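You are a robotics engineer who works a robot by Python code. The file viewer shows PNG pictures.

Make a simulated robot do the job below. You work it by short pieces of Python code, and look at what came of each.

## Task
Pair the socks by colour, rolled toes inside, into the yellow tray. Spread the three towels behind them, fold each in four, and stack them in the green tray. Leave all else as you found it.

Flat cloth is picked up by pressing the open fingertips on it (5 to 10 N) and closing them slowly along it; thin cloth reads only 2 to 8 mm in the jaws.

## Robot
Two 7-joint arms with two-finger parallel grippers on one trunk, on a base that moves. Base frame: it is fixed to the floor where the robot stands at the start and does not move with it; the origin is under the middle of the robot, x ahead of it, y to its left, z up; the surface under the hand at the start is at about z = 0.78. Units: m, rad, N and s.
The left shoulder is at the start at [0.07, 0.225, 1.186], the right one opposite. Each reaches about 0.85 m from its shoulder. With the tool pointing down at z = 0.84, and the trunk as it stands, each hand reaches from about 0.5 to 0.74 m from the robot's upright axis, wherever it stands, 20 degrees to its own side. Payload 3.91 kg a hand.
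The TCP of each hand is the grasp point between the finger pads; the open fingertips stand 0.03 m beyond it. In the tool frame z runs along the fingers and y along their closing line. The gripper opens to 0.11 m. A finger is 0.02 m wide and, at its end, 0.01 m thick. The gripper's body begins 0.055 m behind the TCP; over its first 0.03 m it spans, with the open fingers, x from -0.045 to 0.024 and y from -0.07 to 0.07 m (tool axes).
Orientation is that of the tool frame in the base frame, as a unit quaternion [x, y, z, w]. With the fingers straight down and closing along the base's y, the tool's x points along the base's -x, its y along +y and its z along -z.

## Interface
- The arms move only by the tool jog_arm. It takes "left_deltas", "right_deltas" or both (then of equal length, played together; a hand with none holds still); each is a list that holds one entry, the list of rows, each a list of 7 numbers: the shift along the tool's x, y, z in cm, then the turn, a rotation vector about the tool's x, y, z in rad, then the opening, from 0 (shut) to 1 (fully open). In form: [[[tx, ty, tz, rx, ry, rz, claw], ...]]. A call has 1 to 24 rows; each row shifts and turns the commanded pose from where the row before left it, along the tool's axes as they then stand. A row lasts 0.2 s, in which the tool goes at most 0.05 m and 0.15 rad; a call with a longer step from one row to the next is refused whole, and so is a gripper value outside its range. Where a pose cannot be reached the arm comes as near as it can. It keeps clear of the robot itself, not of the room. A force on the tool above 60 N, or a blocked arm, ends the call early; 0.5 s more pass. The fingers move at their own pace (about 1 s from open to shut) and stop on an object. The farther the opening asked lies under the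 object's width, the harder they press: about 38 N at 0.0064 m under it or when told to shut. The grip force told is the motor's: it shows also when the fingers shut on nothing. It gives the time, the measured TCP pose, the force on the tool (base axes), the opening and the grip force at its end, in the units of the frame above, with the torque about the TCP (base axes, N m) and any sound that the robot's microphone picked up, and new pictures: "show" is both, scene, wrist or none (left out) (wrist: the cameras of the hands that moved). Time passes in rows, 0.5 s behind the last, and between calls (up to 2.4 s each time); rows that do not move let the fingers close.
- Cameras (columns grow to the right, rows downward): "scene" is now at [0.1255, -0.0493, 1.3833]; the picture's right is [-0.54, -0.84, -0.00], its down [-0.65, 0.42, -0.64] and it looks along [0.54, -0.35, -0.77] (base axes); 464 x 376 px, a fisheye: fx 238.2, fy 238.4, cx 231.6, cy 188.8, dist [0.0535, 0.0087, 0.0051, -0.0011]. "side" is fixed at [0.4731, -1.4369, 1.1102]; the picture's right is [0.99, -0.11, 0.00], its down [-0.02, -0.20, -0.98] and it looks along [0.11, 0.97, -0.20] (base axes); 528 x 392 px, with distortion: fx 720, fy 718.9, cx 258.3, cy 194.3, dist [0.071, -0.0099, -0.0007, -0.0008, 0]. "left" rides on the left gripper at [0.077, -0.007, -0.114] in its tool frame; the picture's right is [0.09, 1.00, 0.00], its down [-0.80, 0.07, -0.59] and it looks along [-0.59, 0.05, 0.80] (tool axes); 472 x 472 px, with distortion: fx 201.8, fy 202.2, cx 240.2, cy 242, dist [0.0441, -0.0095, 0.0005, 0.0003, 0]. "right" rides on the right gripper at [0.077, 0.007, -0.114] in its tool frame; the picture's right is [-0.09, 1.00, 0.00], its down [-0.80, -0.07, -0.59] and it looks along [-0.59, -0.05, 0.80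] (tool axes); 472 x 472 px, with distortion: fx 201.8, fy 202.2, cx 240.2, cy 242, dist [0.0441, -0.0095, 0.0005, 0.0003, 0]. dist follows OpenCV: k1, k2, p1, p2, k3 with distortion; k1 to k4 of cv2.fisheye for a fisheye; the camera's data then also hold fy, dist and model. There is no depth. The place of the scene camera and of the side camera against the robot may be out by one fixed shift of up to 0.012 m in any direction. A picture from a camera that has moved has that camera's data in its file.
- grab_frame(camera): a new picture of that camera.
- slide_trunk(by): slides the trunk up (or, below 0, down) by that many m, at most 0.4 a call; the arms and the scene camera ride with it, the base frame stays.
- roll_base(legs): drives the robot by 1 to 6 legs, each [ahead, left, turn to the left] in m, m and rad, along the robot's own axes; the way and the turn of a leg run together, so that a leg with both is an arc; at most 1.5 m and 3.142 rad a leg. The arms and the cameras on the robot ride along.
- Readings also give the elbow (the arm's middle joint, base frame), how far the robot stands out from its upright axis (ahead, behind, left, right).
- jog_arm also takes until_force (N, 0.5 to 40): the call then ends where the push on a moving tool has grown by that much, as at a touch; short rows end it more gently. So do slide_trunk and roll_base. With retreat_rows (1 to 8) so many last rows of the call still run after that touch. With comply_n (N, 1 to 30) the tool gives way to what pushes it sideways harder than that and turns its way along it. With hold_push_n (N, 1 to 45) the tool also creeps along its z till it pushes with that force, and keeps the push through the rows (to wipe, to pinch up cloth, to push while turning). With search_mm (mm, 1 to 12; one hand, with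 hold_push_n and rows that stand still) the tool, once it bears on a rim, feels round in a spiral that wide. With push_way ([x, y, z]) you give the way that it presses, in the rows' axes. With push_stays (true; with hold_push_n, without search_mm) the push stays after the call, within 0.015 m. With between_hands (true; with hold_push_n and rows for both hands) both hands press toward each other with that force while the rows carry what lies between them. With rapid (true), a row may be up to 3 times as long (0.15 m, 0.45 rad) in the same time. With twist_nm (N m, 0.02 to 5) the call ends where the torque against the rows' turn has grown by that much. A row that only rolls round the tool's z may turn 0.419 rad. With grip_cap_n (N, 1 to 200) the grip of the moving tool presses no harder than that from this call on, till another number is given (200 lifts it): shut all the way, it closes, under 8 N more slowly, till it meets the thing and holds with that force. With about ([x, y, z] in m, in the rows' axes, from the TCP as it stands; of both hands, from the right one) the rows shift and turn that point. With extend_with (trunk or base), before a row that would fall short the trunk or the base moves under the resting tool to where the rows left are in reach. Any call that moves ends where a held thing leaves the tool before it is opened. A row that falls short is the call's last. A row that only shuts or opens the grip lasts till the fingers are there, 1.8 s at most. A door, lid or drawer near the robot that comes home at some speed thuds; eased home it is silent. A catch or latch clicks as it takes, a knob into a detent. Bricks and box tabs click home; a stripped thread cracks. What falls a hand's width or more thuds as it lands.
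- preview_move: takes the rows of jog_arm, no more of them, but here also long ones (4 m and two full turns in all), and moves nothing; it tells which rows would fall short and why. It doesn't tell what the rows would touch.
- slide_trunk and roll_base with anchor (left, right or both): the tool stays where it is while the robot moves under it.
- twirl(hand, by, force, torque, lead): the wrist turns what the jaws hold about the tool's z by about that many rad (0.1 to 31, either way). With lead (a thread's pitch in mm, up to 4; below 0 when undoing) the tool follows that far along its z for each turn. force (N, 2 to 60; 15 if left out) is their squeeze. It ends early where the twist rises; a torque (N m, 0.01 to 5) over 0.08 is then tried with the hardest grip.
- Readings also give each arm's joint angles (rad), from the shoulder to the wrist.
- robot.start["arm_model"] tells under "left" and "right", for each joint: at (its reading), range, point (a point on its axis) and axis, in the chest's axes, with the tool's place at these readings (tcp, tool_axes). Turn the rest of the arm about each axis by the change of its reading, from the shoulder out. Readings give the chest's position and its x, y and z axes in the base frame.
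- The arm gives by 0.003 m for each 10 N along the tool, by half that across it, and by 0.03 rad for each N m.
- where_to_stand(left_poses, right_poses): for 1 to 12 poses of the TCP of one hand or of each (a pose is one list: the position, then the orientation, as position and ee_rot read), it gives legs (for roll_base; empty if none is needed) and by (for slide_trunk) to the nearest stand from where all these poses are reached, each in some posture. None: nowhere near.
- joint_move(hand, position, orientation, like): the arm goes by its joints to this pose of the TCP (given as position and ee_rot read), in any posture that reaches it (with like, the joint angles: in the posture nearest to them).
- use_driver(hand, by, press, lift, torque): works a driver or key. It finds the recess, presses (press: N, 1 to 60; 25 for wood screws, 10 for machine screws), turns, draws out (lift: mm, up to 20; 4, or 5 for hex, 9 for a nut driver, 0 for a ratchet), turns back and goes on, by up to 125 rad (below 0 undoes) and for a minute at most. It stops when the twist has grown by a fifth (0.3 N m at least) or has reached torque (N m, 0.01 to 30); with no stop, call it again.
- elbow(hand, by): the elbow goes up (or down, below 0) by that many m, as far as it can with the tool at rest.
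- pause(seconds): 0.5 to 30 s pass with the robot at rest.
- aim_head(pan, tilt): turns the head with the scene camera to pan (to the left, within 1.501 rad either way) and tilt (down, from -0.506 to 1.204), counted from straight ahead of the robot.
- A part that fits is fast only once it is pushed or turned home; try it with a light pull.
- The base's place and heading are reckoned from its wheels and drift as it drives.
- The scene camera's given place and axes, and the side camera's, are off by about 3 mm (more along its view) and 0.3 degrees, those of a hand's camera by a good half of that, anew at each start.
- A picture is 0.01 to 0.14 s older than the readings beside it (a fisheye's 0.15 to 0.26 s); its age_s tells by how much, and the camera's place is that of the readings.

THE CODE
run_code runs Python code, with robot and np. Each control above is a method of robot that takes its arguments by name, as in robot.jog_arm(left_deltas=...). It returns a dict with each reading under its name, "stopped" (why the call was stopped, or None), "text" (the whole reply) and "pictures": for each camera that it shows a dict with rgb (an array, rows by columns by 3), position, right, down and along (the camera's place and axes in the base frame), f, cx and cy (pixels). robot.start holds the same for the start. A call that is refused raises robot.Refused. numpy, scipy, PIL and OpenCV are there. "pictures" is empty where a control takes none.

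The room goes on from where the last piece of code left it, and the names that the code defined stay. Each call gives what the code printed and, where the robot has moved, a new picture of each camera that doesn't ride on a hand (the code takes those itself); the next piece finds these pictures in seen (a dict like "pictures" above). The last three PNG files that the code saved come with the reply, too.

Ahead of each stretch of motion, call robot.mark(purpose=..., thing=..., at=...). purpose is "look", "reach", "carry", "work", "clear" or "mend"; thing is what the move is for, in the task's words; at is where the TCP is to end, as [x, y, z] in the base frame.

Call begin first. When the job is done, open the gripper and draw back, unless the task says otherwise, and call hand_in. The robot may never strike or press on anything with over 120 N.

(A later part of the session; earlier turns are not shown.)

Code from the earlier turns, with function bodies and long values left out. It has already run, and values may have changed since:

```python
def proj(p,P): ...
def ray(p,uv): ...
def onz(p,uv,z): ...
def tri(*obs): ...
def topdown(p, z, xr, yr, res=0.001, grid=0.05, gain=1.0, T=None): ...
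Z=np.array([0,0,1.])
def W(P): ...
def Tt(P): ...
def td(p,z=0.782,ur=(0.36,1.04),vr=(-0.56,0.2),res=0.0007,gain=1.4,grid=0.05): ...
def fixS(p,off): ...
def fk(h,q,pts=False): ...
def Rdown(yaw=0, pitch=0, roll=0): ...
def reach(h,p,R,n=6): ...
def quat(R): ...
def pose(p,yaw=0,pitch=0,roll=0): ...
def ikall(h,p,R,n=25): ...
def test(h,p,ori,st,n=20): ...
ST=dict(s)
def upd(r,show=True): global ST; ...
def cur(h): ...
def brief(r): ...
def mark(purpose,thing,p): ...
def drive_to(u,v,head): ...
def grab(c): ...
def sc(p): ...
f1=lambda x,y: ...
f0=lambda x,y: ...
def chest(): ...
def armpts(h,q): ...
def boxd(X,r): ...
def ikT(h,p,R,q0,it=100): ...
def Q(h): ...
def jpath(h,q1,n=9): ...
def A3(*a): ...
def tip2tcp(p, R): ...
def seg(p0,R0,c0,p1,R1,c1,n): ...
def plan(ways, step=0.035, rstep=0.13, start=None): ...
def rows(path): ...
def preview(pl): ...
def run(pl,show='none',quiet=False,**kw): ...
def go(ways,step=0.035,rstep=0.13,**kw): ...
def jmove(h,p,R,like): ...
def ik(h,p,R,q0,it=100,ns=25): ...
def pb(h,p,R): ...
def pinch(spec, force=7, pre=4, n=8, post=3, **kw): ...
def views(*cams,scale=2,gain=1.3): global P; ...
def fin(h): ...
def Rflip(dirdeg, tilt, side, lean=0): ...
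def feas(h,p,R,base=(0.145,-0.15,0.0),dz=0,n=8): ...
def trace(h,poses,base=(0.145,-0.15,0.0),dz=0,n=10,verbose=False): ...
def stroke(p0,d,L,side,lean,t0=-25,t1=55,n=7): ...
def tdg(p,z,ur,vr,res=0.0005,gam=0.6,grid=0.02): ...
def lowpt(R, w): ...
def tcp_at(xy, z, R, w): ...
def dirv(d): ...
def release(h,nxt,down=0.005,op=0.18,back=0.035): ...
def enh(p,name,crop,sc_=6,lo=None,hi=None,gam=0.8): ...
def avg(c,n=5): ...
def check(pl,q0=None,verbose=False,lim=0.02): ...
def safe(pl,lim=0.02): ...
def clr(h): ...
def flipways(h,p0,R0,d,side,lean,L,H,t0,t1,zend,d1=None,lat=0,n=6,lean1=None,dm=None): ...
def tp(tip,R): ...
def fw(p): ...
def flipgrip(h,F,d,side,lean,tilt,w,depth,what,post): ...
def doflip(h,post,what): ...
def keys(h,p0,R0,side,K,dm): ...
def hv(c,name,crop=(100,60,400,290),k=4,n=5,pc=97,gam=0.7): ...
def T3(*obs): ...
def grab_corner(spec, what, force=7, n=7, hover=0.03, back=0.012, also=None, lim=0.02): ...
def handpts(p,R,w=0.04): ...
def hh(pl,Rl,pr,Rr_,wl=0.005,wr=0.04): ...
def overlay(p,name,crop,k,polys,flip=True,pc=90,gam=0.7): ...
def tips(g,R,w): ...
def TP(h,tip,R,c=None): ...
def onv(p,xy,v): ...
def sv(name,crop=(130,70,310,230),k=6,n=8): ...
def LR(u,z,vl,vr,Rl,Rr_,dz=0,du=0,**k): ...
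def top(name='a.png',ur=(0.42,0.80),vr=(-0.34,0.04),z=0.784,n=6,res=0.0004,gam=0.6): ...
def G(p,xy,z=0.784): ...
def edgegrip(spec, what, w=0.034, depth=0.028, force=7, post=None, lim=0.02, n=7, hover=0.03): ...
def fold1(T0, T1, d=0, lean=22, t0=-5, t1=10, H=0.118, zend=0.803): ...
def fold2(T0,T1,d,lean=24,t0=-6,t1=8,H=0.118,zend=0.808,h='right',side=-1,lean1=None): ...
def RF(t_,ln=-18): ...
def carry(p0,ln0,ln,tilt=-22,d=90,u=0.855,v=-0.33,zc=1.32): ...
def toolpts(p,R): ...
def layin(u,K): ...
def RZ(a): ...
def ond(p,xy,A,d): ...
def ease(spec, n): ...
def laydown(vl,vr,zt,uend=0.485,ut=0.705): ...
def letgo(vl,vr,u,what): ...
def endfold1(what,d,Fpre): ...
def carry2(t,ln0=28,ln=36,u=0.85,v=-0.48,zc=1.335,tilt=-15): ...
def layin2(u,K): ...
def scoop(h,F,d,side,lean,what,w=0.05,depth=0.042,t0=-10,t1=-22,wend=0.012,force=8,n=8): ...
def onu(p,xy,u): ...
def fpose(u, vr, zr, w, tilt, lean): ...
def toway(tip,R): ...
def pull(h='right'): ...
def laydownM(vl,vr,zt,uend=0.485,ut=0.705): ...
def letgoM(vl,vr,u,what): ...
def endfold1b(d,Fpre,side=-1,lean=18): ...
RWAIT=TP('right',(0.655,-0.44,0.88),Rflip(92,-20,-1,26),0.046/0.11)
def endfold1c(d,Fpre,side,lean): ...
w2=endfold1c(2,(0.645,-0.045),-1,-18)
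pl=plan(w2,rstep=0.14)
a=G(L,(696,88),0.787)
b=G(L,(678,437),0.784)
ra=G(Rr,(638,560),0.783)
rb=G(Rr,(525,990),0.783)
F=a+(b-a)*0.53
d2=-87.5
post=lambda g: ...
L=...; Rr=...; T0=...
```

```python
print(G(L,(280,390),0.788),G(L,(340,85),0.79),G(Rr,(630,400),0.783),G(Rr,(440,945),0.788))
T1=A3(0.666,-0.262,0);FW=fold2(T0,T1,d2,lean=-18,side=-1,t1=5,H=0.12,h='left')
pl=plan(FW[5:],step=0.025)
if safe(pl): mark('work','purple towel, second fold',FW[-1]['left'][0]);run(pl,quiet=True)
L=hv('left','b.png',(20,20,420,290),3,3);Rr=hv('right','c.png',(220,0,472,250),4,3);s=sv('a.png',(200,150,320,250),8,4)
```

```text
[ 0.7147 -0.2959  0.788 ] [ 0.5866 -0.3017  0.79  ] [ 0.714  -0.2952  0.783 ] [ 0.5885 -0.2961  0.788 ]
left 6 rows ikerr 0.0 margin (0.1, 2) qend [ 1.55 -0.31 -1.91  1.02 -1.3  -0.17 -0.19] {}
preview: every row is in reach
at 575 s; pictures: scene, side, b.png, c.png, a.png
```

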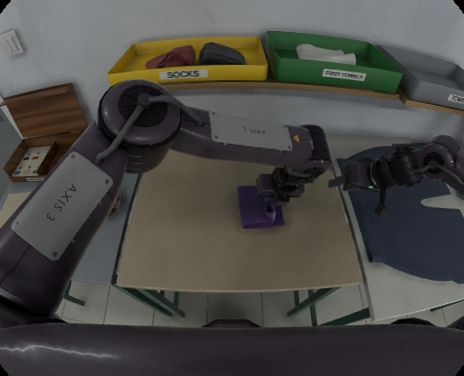

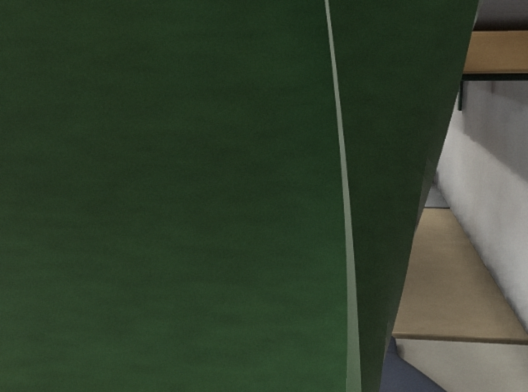

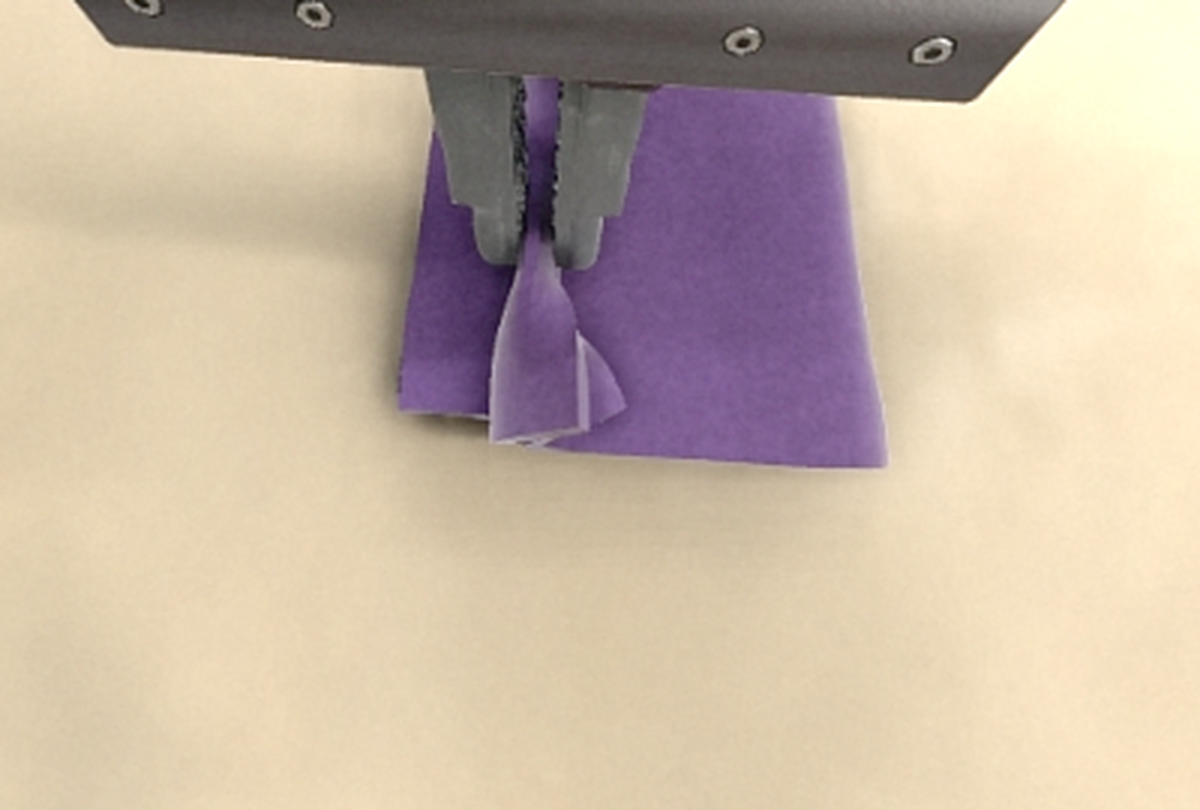

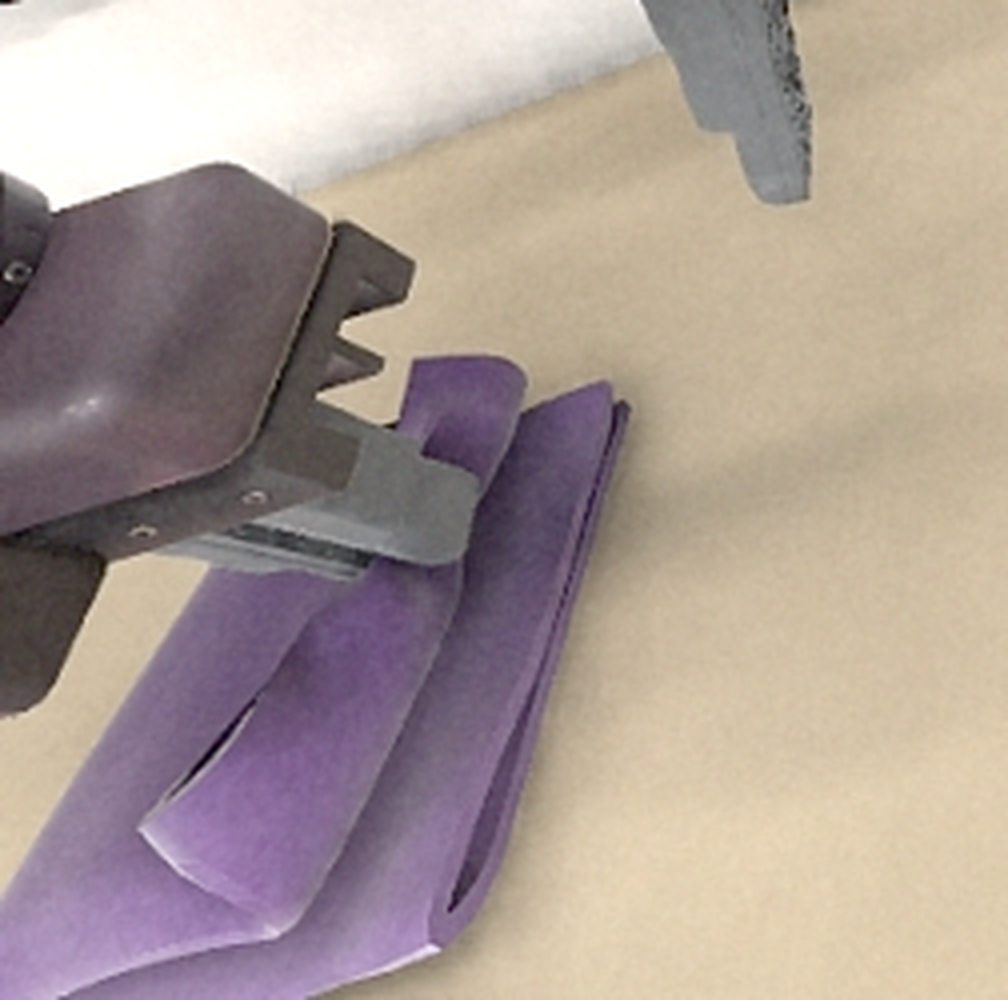

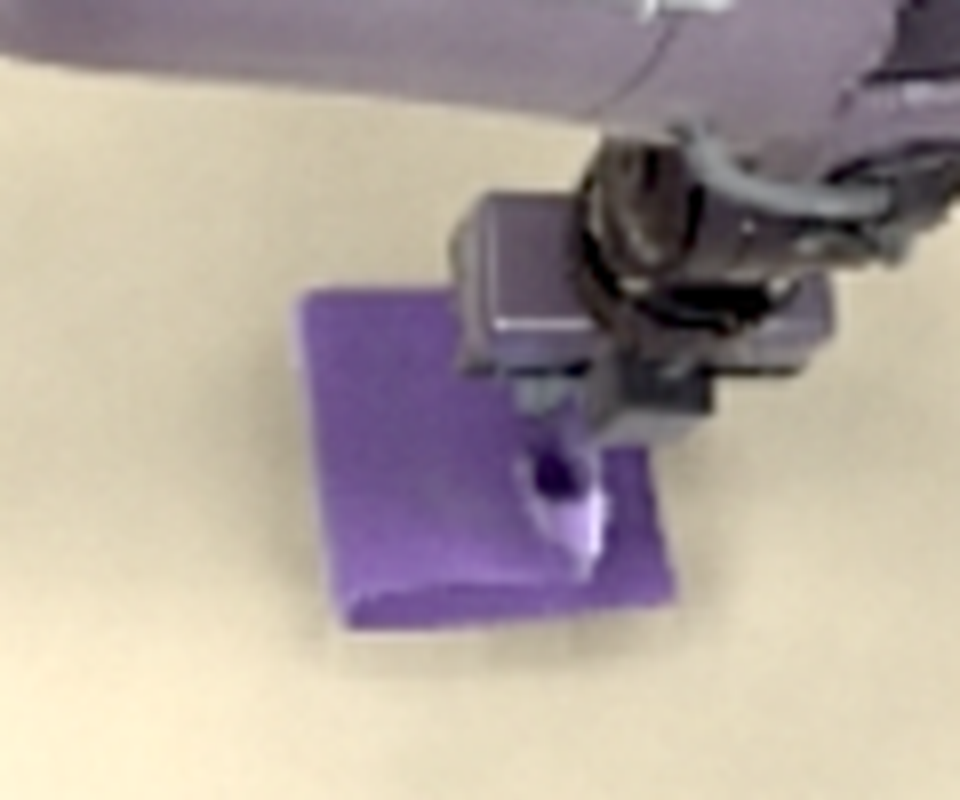

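```python
t=fin('left');w=0.028/0.11
LF=lambda tl: Rflip(d2,tl,-1,-18)
ways=[{**TP('left',t+A3(0,-0.012,-0.001),LF(0),w),'n':3},{**TP('left',t+A3(0.001,-0.035,-0.001),LF(-7),w),'n':3},{**TP('left',t+A3(0.002,-0.054,0.002),LF(-12),w),'n':2},
      {**TP('left',t+A3(0.002,-0.056,0.035),LF(-14),w),'n':2},
      {**TP('left',(0.66,-0.20,0.885),Rflip(-62,-16,-1,-2)),**TP('right',(0.655,-0.41,0.875),Rflip(92,-20,-1,26))},
      {**TP('left',(0.64,0.03,0.89),Rdown(-105,38),0.035/0.11),**TP('right',(0.655,-0.305,0.848),Rflip(92,-16,-1,26),0.046/0.11)}]
pl=plan(ways,step=0.03,rstep=0.14)
print(min(hh(a[0],a[1],b[0],b[1]) for a,b in zip(pl['left'],pl['right'])))
if safe(pl): mark('clear','purple towel, second fold',ways[-1]['left'][0]);run(pl)
top(ur=(0.55,0.77),vr=(-0.36,-0.12),z=0.795,res=0.0003,gam=0.7);Rr=hv('right','b.png',(100,20,460,290),3.3,3);L=hv('left','c.png',(150,100,330,290),5,3)
```

```text
0.037
left 24 rows ikerr 0.0001 margin (0.1, 2) qend [ 1.72  0.91 -1.96  1.53 -1.03  0.71  0.47] {'shelf': 0.028, 'yfront': 0.043, 'yleft': 0.044, 'yfloor': 0.043}
right 24 rows ikerr 0.0 margin (0.46, 5) qend [ 1.11  1.05 -1.31  2.02 -1.   -0.42  2.35] {}
preview: every row is in reach
t 580.9 stopped None
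  left [0.6443 0.048  0.9139] z [-0.16 -0.6  -0.79] y [ 0.97 -0.26 -0.  ] F [-1.2  0.7 -3.2] w 0.0344 g 0.1 q [1.531, 0.944, -1.656, 1.515, -1.218, 0.613, 0.386] el [0.41 0.31 1.17]
  right [ 0.6421 -0.3127  0.874 ] z [ 0.43  0.26 -0.86] y [-0.03  0.96  0.27] F [-0.   2.4  0.9] w 0.0446 g 0.0 q [1.321, 1.065, -1.548, 2.044, -0.929, -0.384, 2.414] el [ 0.37 -0.63  1.14]
   ["left joints allow a turn about the tool's z of: [3.665, -2.618]", "right joints allow a turn about the tool's z of: [0.698, -5.585]"]
at 581 s; pictures: scene, side, a.png, b.png, c.png
```

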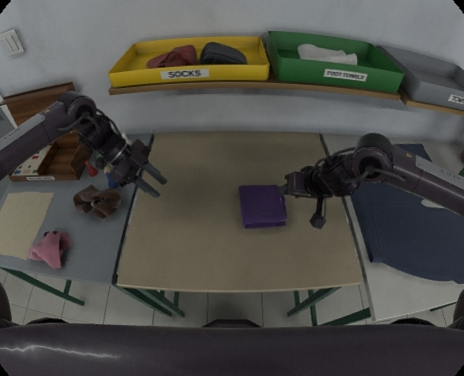

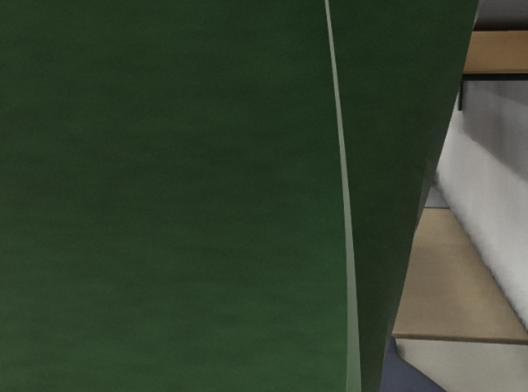

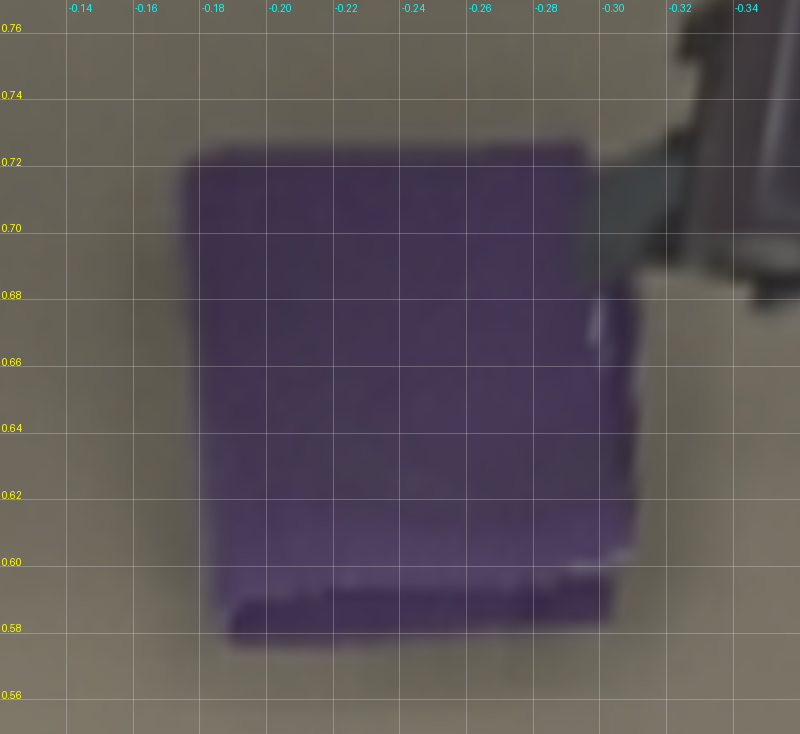

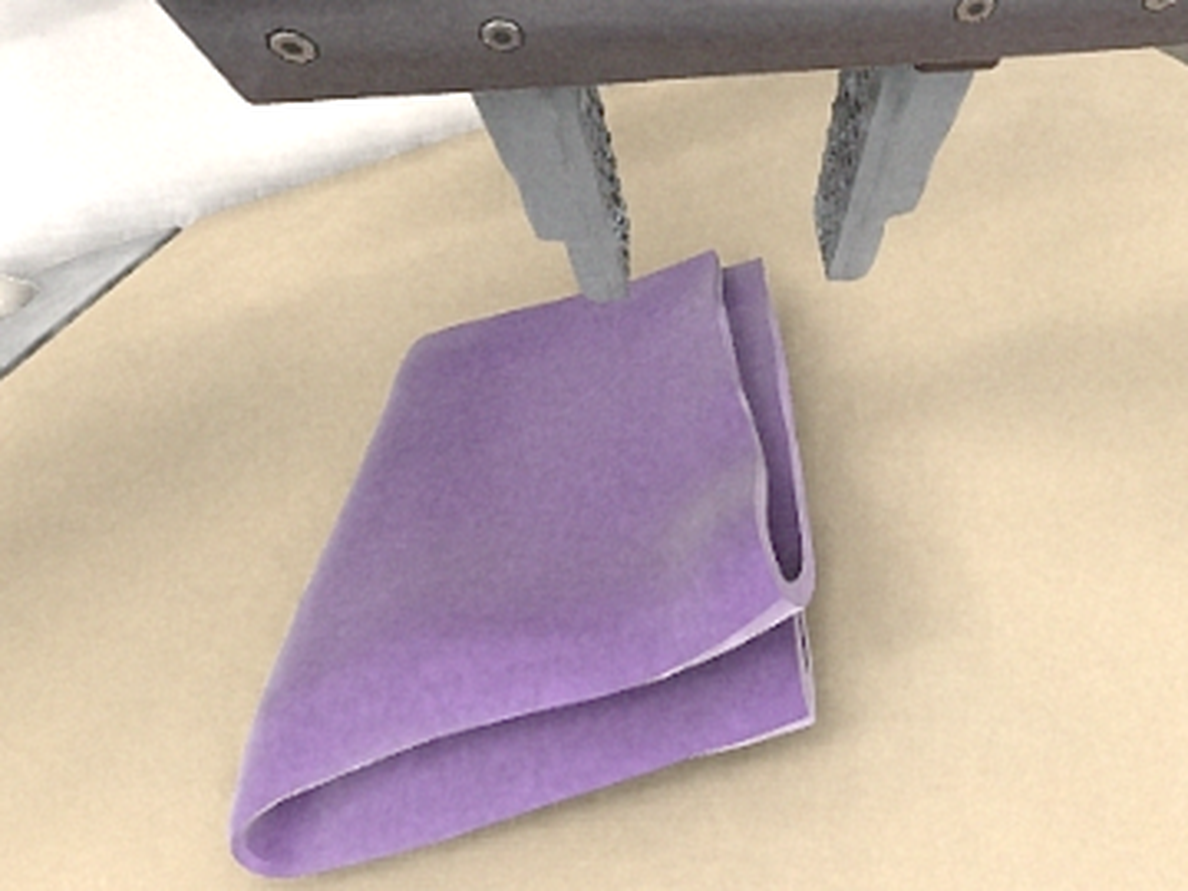

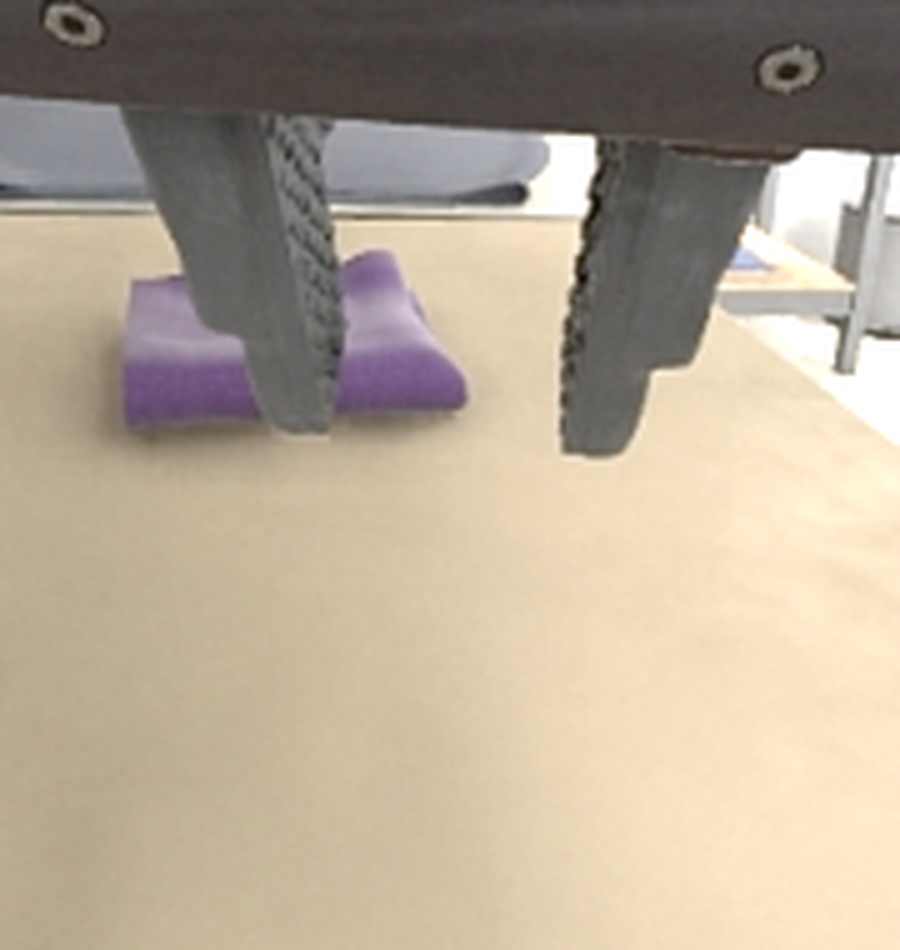

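```python
print(G(Rr,(716,250),0.80),G(Rr,(762,259),0.793),G(Rr,(792,420),0.793),G(Rr,(814,720),0.787),G(Rr,(415,338),0.795),G(Rr,(235,850),0.795))
RS=lambda tilt,lean,d=90: Rflip(d,tilt,-1,lean)
def carry3(t):
    return [TP('right',(t[0],t[1]+0.012,0.84),RS(-24,26,92)),TP('right',(t[0],t[1]+0.03,0.93),RS(-18,26,92)),TP('right',(0.645,-0.27,1.09),RS(-12,30)),TP('right',(0.655,-0.31,1.26),RS(-6,35)),
            TP('right',(0.73,-0.325,1.34),RS(-4,37)),TP('right',(0.81,-0.33,1.345),RS(-4,38)),TP('right',(0.848,-0.33,1.32),RS(-6,38))]
K3=[(-0.335,1.29,-8,36,3),(-0.352,1.265,-12,34,2),(-0.378,1.235,-16,31,2),(-0.402,1.205,-20,29,2),(-0.415,1.186,-22,28,3)]
def layin3(u,K): return [{**TP('right',(u,v,z),RS(t_,ln_)),'n':n} for v,z,t_,ln_,n in K]
pl=plan([TP('right',(0.66,-0.285,0.79),RS(-10,26,92)),TP('right',(0.66,-0.257,0.795),RS(-27,26,92),0)]+carry3(A3(0.66,-0.257,0))+layin3(0.848,K3)+[TP('right',(0.848,-0.475,1.19),RS(-12,28),0.3)],step=0.045)
print(check(pl,lim=0.02),len(pl['right']));print(preview({'right':pl['right'][:1]+pl['right'][2::2]})[:400])
```

```text
[ 0.7274 -0.2908  0.8   ] [ 0.7234 -0.3064  0.793 ] [ 0.6502 -0.3073  0.793 ] [ 0.5874 -0.3008  0.787 ] [ 0.7362 -0.1605  0.795 ] [ 0.5851 -0.1828  0.795 ]
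right 39 rows ikerr 0.0001 margin (0.06, 7) qend [ 2.29  0.53 -2.25  0.81 -1.21  0.7   2.01] {'table': 0.041, 'gfront': 0.036, 'gright': 0.049}
True 40
preview: every row is in reach
every row is in reach
at 581 s; pictures: scene, side
```

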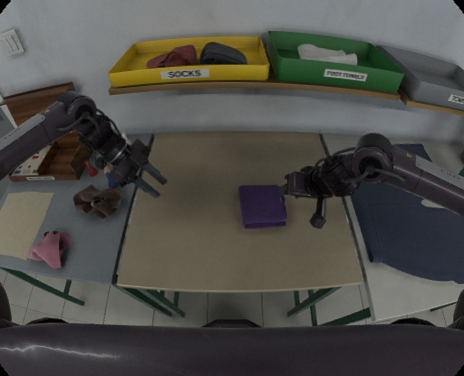

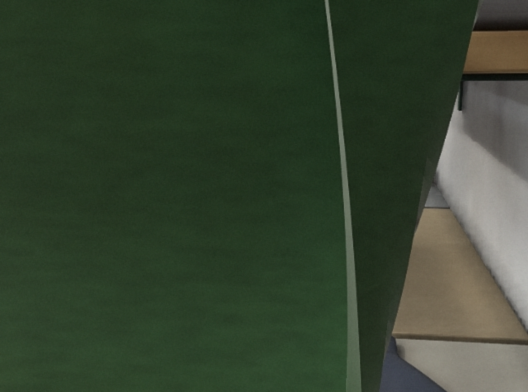

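```python
def spose(P,w,lean=26,d=92,H=0.0135):
    tl=-min(27,np.degrees(np.arcsin(min(1,H/(w+0.007)))));R=RS(tl,lean,d)
    y=R[:,1]*(-np.sign(R[:,1]@dirv(d)));x=R[:,0]*(-np.sign(R[2,0]))
    return A3(P[0],P[1],0.7795+H)+y*w/2-x*0.01-0.03*R[:,2],R
P_in=(0.651,-0.253);w=0.064;wend=0.013;n=10
g,R=spose(P_in,w);g1,R1=spose(P_in,wend)
overlay(Rr,'a.png',(100,20,460,290),3.3,tips(g,R,w))
ways=[{'right':(g+Z*0.032,R,w/0.11),'n':2},{'right':(g+Z*0.014,None,None),'n':2},{'right':(g+Z*0.004,None,None),'n':2}]
if safe(plan(ways+[{'right':(g1,R1,0)}])):
    mark('reach','purple towel, folded',g);go(ways,quiet=True);mark('work','purple towel, folded',g1)
    p,Rc=cur('right');W_=[{'right':(p,Rc,None),'n':3}]
    for k in range(1,n+1):
        wc=w*(1-k/n);w_=max(wend,w*(1-max(0,k-0.5)/n));gk,Rk=spose(P_in,w_)
        W_.append({'right':(p+gk-g,Rk,wc/0.11)})
    W_.append({'right':(None,None,0),'n':3})
    go(W_,hold_push_n=8,push_way=[float(x) for x in Rc.T@A3(0,0,-1)])
    print(fin('right'))
    Rr=hv('right','b.png',(100,20,460,290),3.3,3);s=sv('c.png',(215,160,315,245),10,4)
```

```text
right 9 rows ikerr 0.0 margin (0.47, 5) qend [ 0.87  0.99 -1.26  1.9  -0.72 -0.36  2.19] {'table': 0.04}
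preview: every row is in reach
t 586.6 stopped None
  left [0.6442 0.0478 0.9141] z [-0.16 -0.6  -0.79] y [ 0.97 -0.26 -0.  ] F [-0.3  1.  -1.4] w 0.0344 g 0.1 q [1.531, 0.942, -1.656, 1.513, -1.218, 0.613, 0.386] el [0.41 0.31 1.17]
  right [ 0.648  -0.2724  0.815 ] z [ 0.43  0.43 -0.8 ] y [-0.03  0.89  0.46] F [-2.  -0.6  8.1] w 0.0121 g 37.2 q [1.121, 1.007, -1.566, 1.915, -0.595, -0.318, 2.267] el [ 0.37 -0.61  1.1 ]
   ["right joints allow a turn about the tool's z of: [0.873, -5.585]"]
[ 0.66082467 -0.25956021  0.79110643]
at 587 s; pictures: scene, side, a.png, b.png, c.png
```

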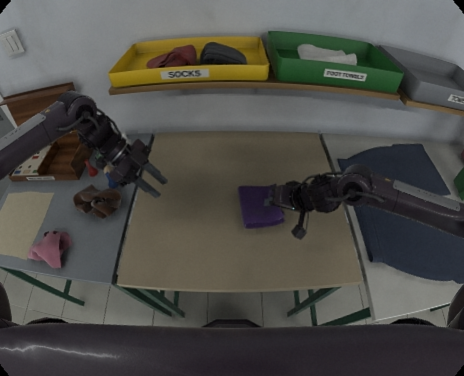

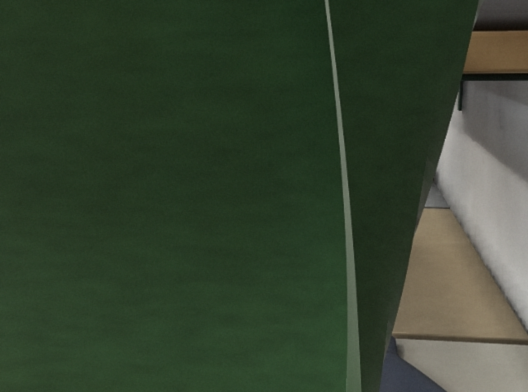

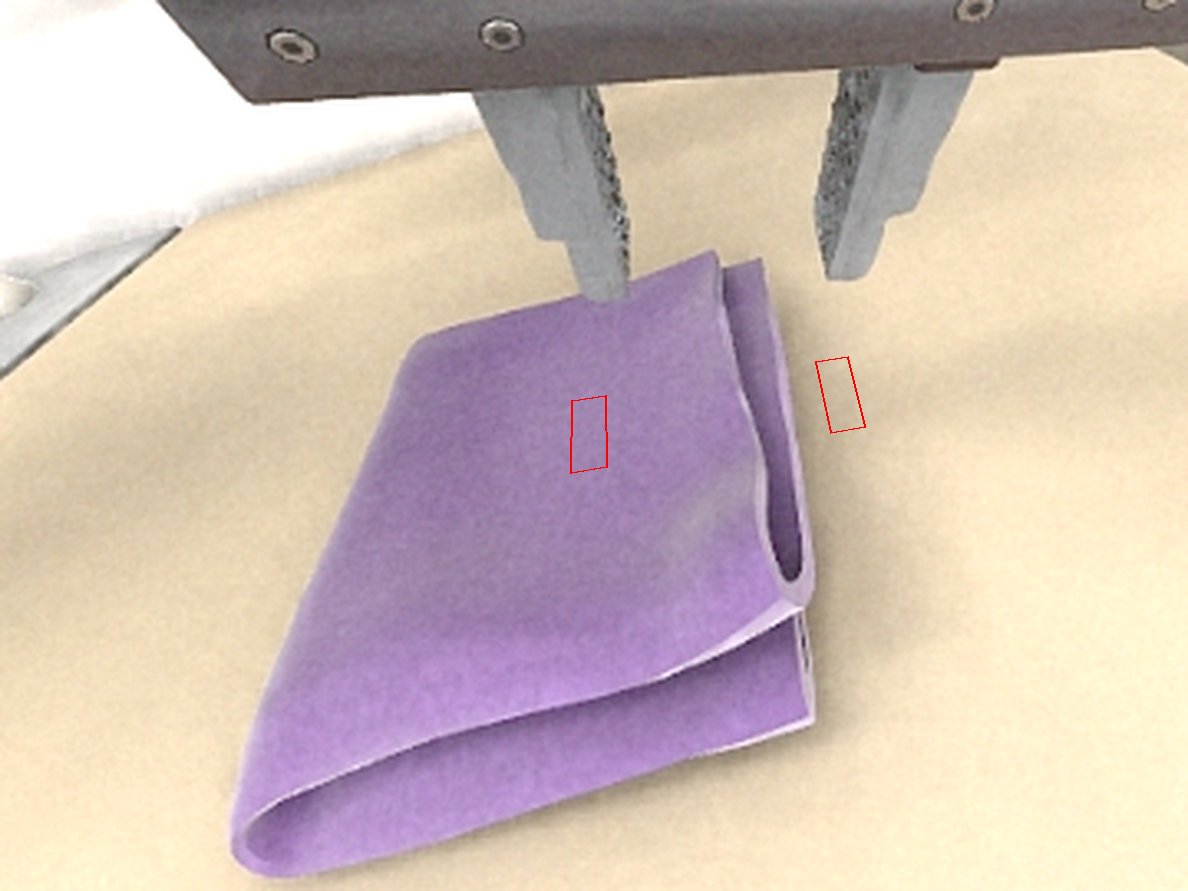

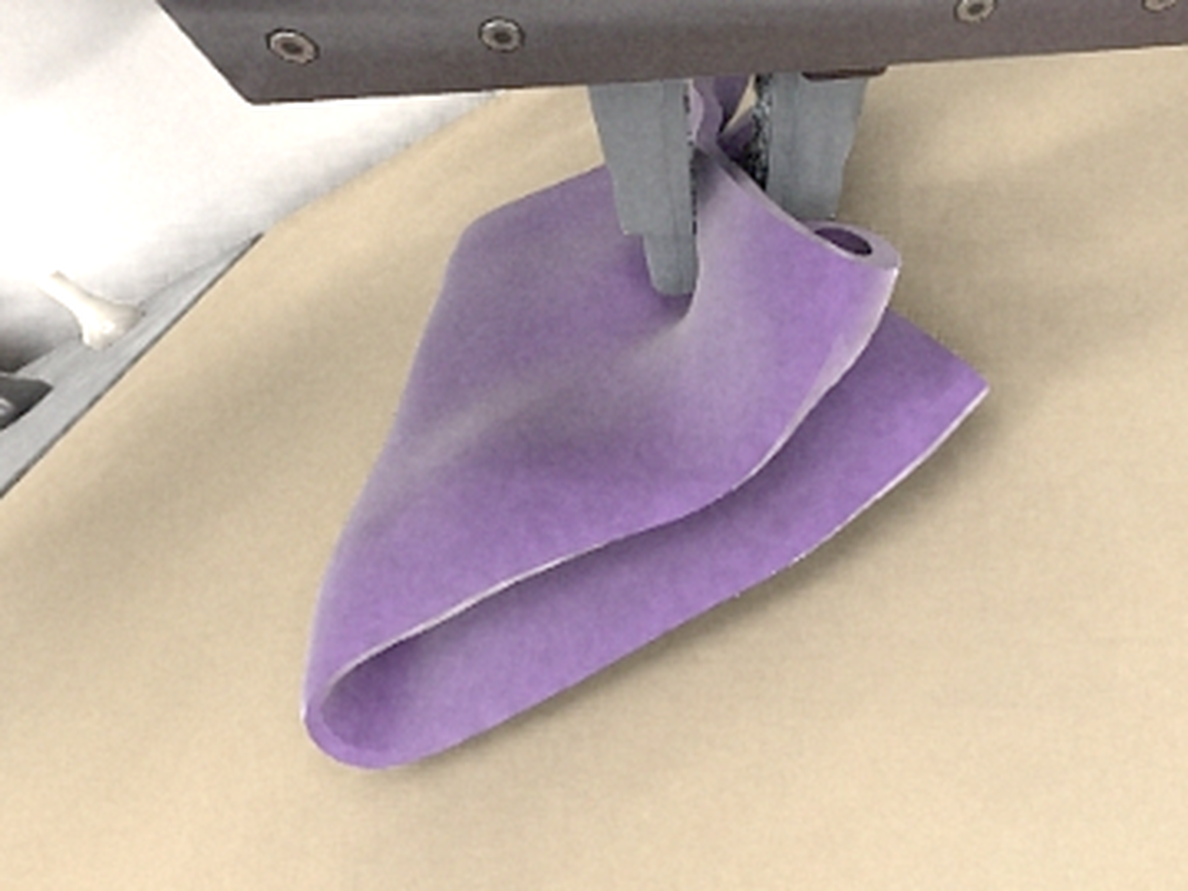

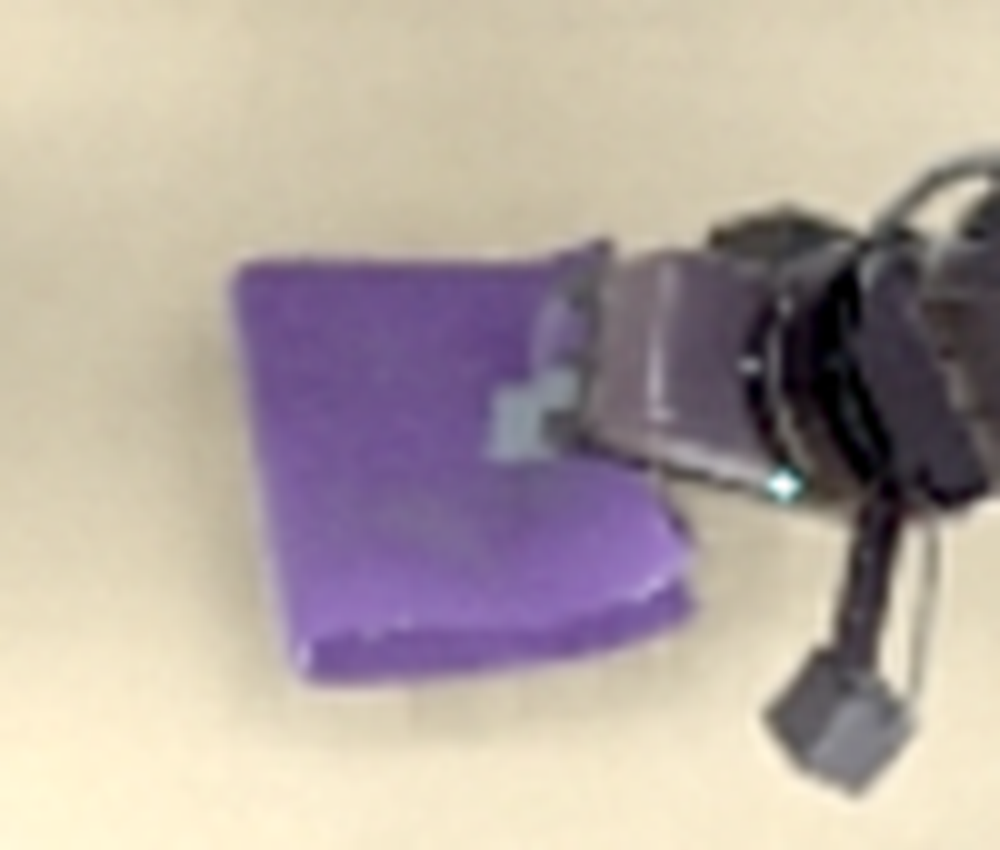

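```python
t=fin('right');CW=carry3(t)
CW[0]=TP('right',(t[0],t[1]+0.014,0.84),RS(-25,26,92));CW[1]=TP('right',(t[0],t[1]+0.035,0.905),RS(-20,26,92))
mark('carry','purple towel, folded',A3(0.835,-0.425,1.21))
go(CW[:2],step=0.018)
Rr=hv('right','b.png',(60,0,460,290),3,3);s=sv('a.png',(200,135,315,245),9,4);L=hv('left','c.png',(150,140,330,290),6,3)
```

```text
t 588.4 stopped None
  left [0.6444 0.0485 0.9139] z [-0.16 -0.6  -0.78] y [ 0.97 -0.26 -0.  ] F [-0.4  2.  -2.1] w 0.0344 g 0.1 q [1.532, 0.944, -1.655, 1.517, -1.218, 0.613, 0.387] el [0.41 0.31 1.17]
  right [ 0.648  -0.2325  0.9261] z [ 0.42  0.32 -0.85] y [-0.03  0.94  0.34] F [-1.   1.8 -1.5] w 0.0118 g 35.6 q [1.382, 0.85, -1.44, 2.025, -1.098, -0.367, 2.655] el [ 0.42 -0.58  1.14]
   ["right joints allow a turn about the tool's z of: [0.349, -5.934]"]
at 589 s; pictures: scene, side, b.png, a.png, c.png
```

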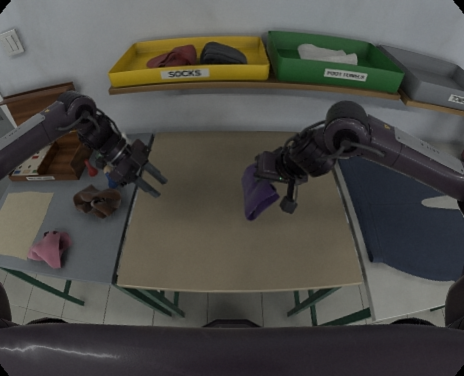

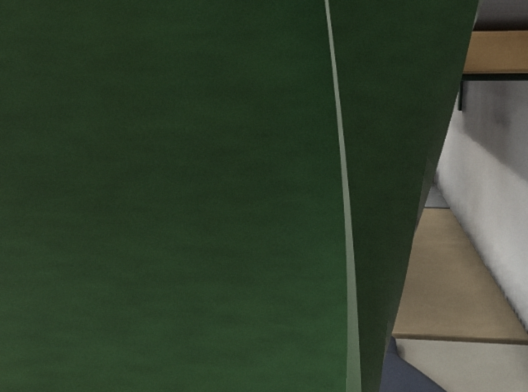

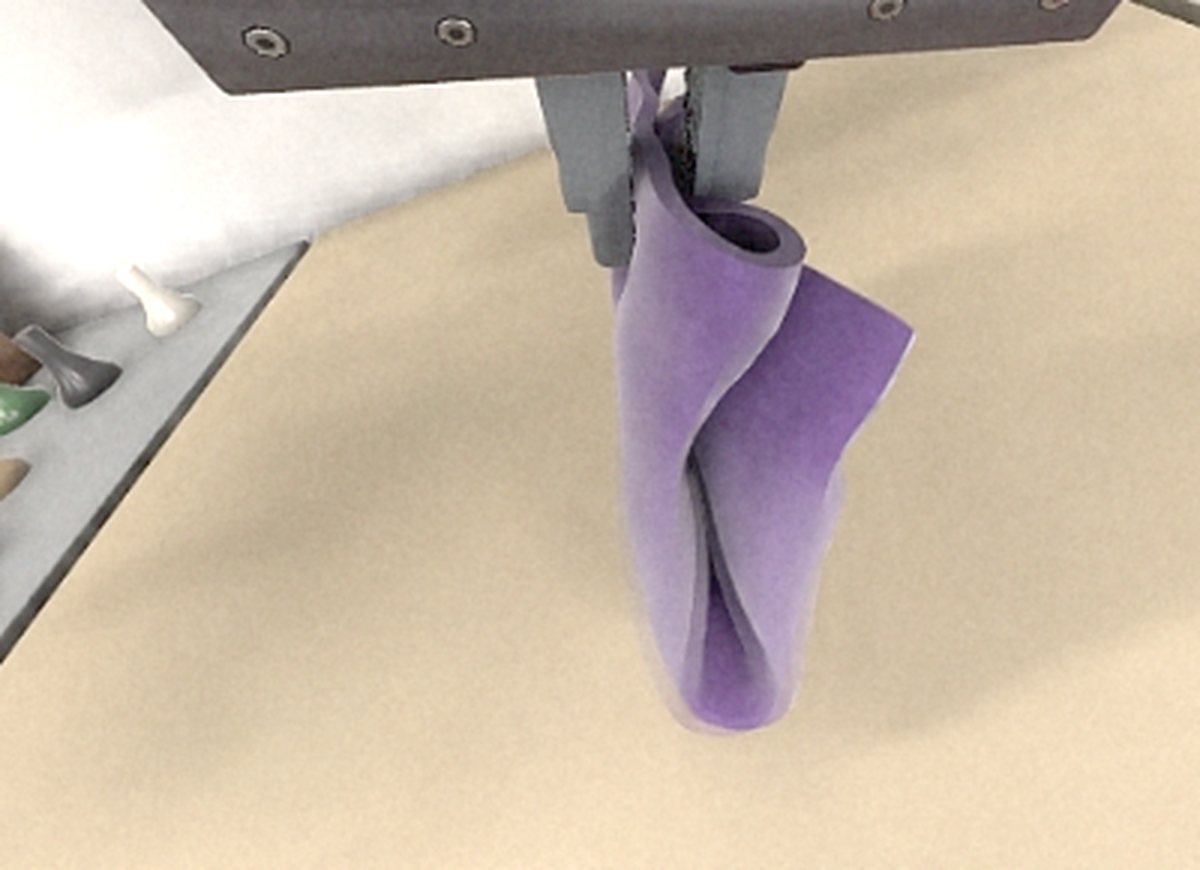

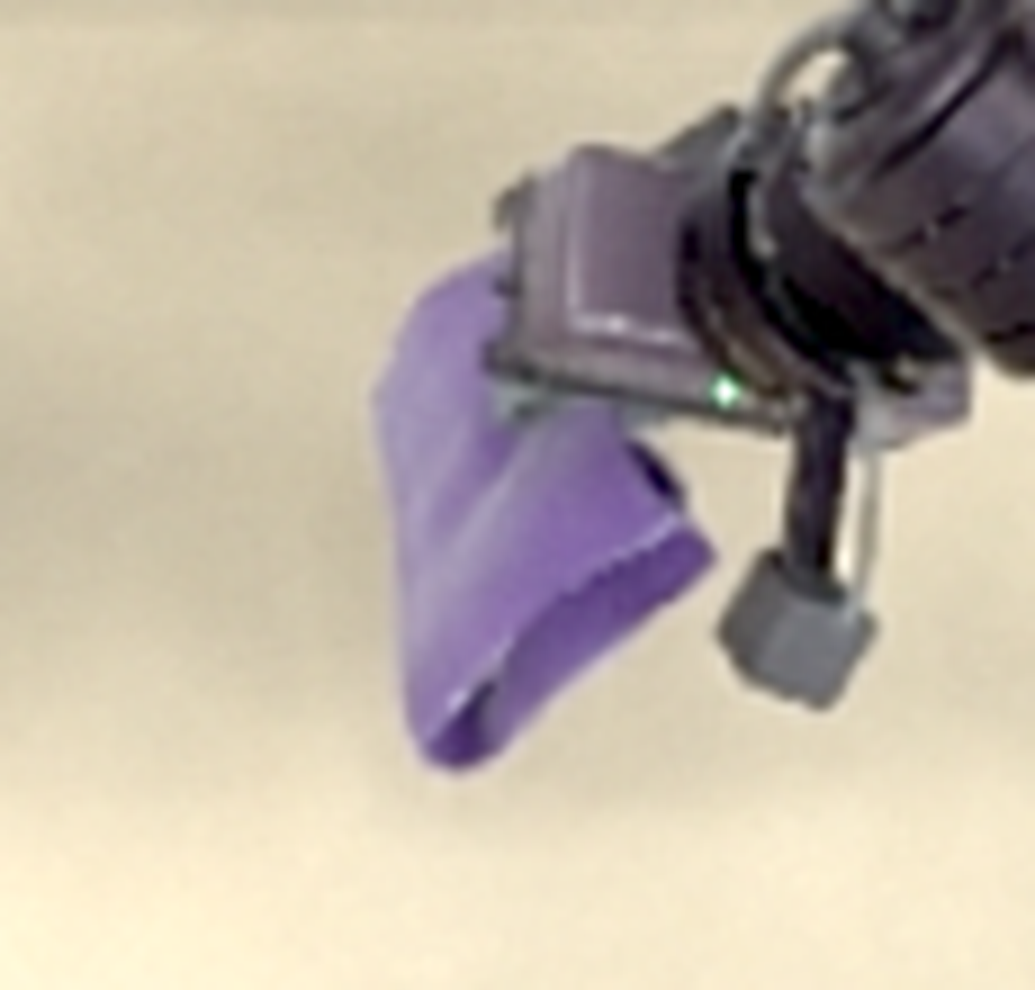

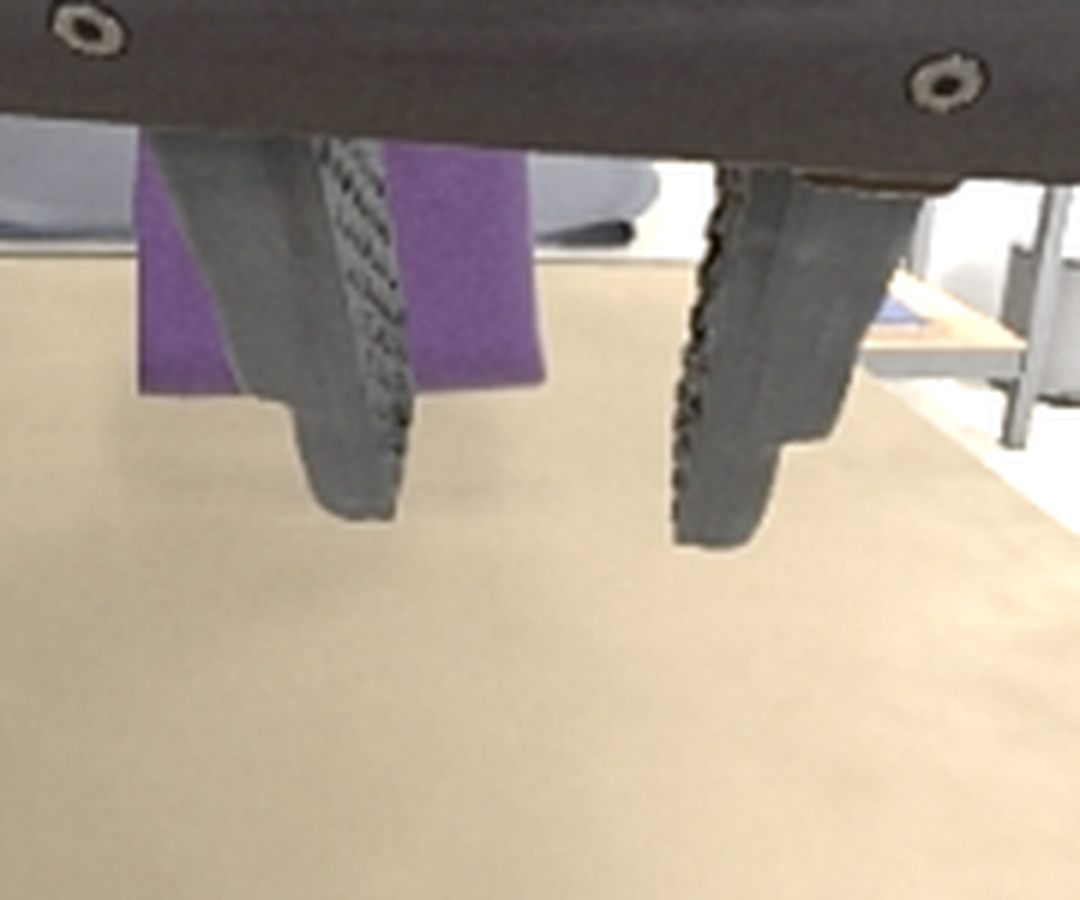

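```python
print(fin('right'))
print('near bottom',T3((s,(455,770)),(L,(545,380))),T3((s,(455,770)),(Rr,(735,732))))
print('far bottom',T3((s,(375,400)),(L,(140,393))))
print('low loop end',T3((s,(716,555)),(Rr,(913,333))),'up loop end',T3((s,(685,518)),(Rr,(803,262))))
```

```text
[ 0.6605502  -0.22284478  0.90060492]
near bottom (array([ 0.5881, -0.2028,  0.8166]), array([0.001, 0.001])) (array([ 0.5901, -0.2038,  0.8137]), array([0.0007, 0.0007]))
far bottom (array([ 0.7192, -0.1816,  0.8244]), array([0.0047, 0.0047]))
low loop end (array([ 0.6097, -0.2709,  0.8975]), array([0.0005, 0.0005])) up loop end (array([ 0.5971, -0.256 ,  0.9329]), array([0.0003, 0.0003]))
at 589 s; pictures: none, as the robot has not moved
```

```python
CW=[TP('right',(0.652,-0.25,1.0),RS(-17,28,92)),TP('right',(0.645,-0.28,1.12),RS(-14,31,91)),TP('right',(0.655,-0.315,1.255),RS(-12,33,91)),
    TP('right',(0.72,-0.335,1.312),RS(-12,34,91)),TP('right',(0.80,-0.343,1.316),RS(-12,35,91)),{**TP('right',(0.838,-0.345,1.305),RS(-12,35,91)),'n':2},{**TP('right',(0.848,-0.346,1.285),RS(-13,34,91)),'n':2}]
K3=[(-0.352,1.255,-15,32,2),(-0.368,1.228,-19,30,2),(-0.390,1.203,-23,28,2),(-0.406,1.182,-26,27,3)]
pl=plan(CW+layin3(0.852,K3),step=0.03);print(check(pl))
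pl=plan(CW,step=0.03)
if safe(pl): mark('carry','purple towel, folded',A3(0.84,-0.418,1.206));run(pl)
s=sv('a.png',(260,0,410,100),7,4);Rr=hv('right','b.png',(20,0,460,290),2.8,3)
```

```text
right 33 rows ikerr 0.0 margin (0.1, 7) qend [ 2.22  0.59 -2.09  0.92 -1.11  0.73  2.23] {'gfront': 0.033}
True
right 24 rows ikerr 0.0 margin (0.1, 7) qend [ 2.42  0.32 -2.21  0.84 -1.18  0.71  2.27] {}
preview: every row is in reach
t 594.5 stopped None
  left [0.6446 0.0484 0.9139] z [-0.16 -0.6  -0.78] y [ 0.97 -0.26 -0.  ] F [-0.4  2.3 -1.7] w 0.0344 g 0.0 q [1.545, 0.946, -1.672, 1.522, -1.208, 0.618, 0.393] el [0.41 0.31 1.17]
  right [ 0.8306 -0.3516  1.3102] z [ 0.56  0.19 -0.81] y [-0.02  0.97  0.22] F [-2.   2.4  1.1] w 0.0118 g 35.1 q [2.426, 0.333, -2.157, 0.855, -1.211, 0.668, 2.265] el [ 0.41 -0.45  1.39]
   ["right joints allow a turn about the tool's z of: [0.873, -5.585]"]
at 595 s; pictures: scene, side, a.png, b.png
```

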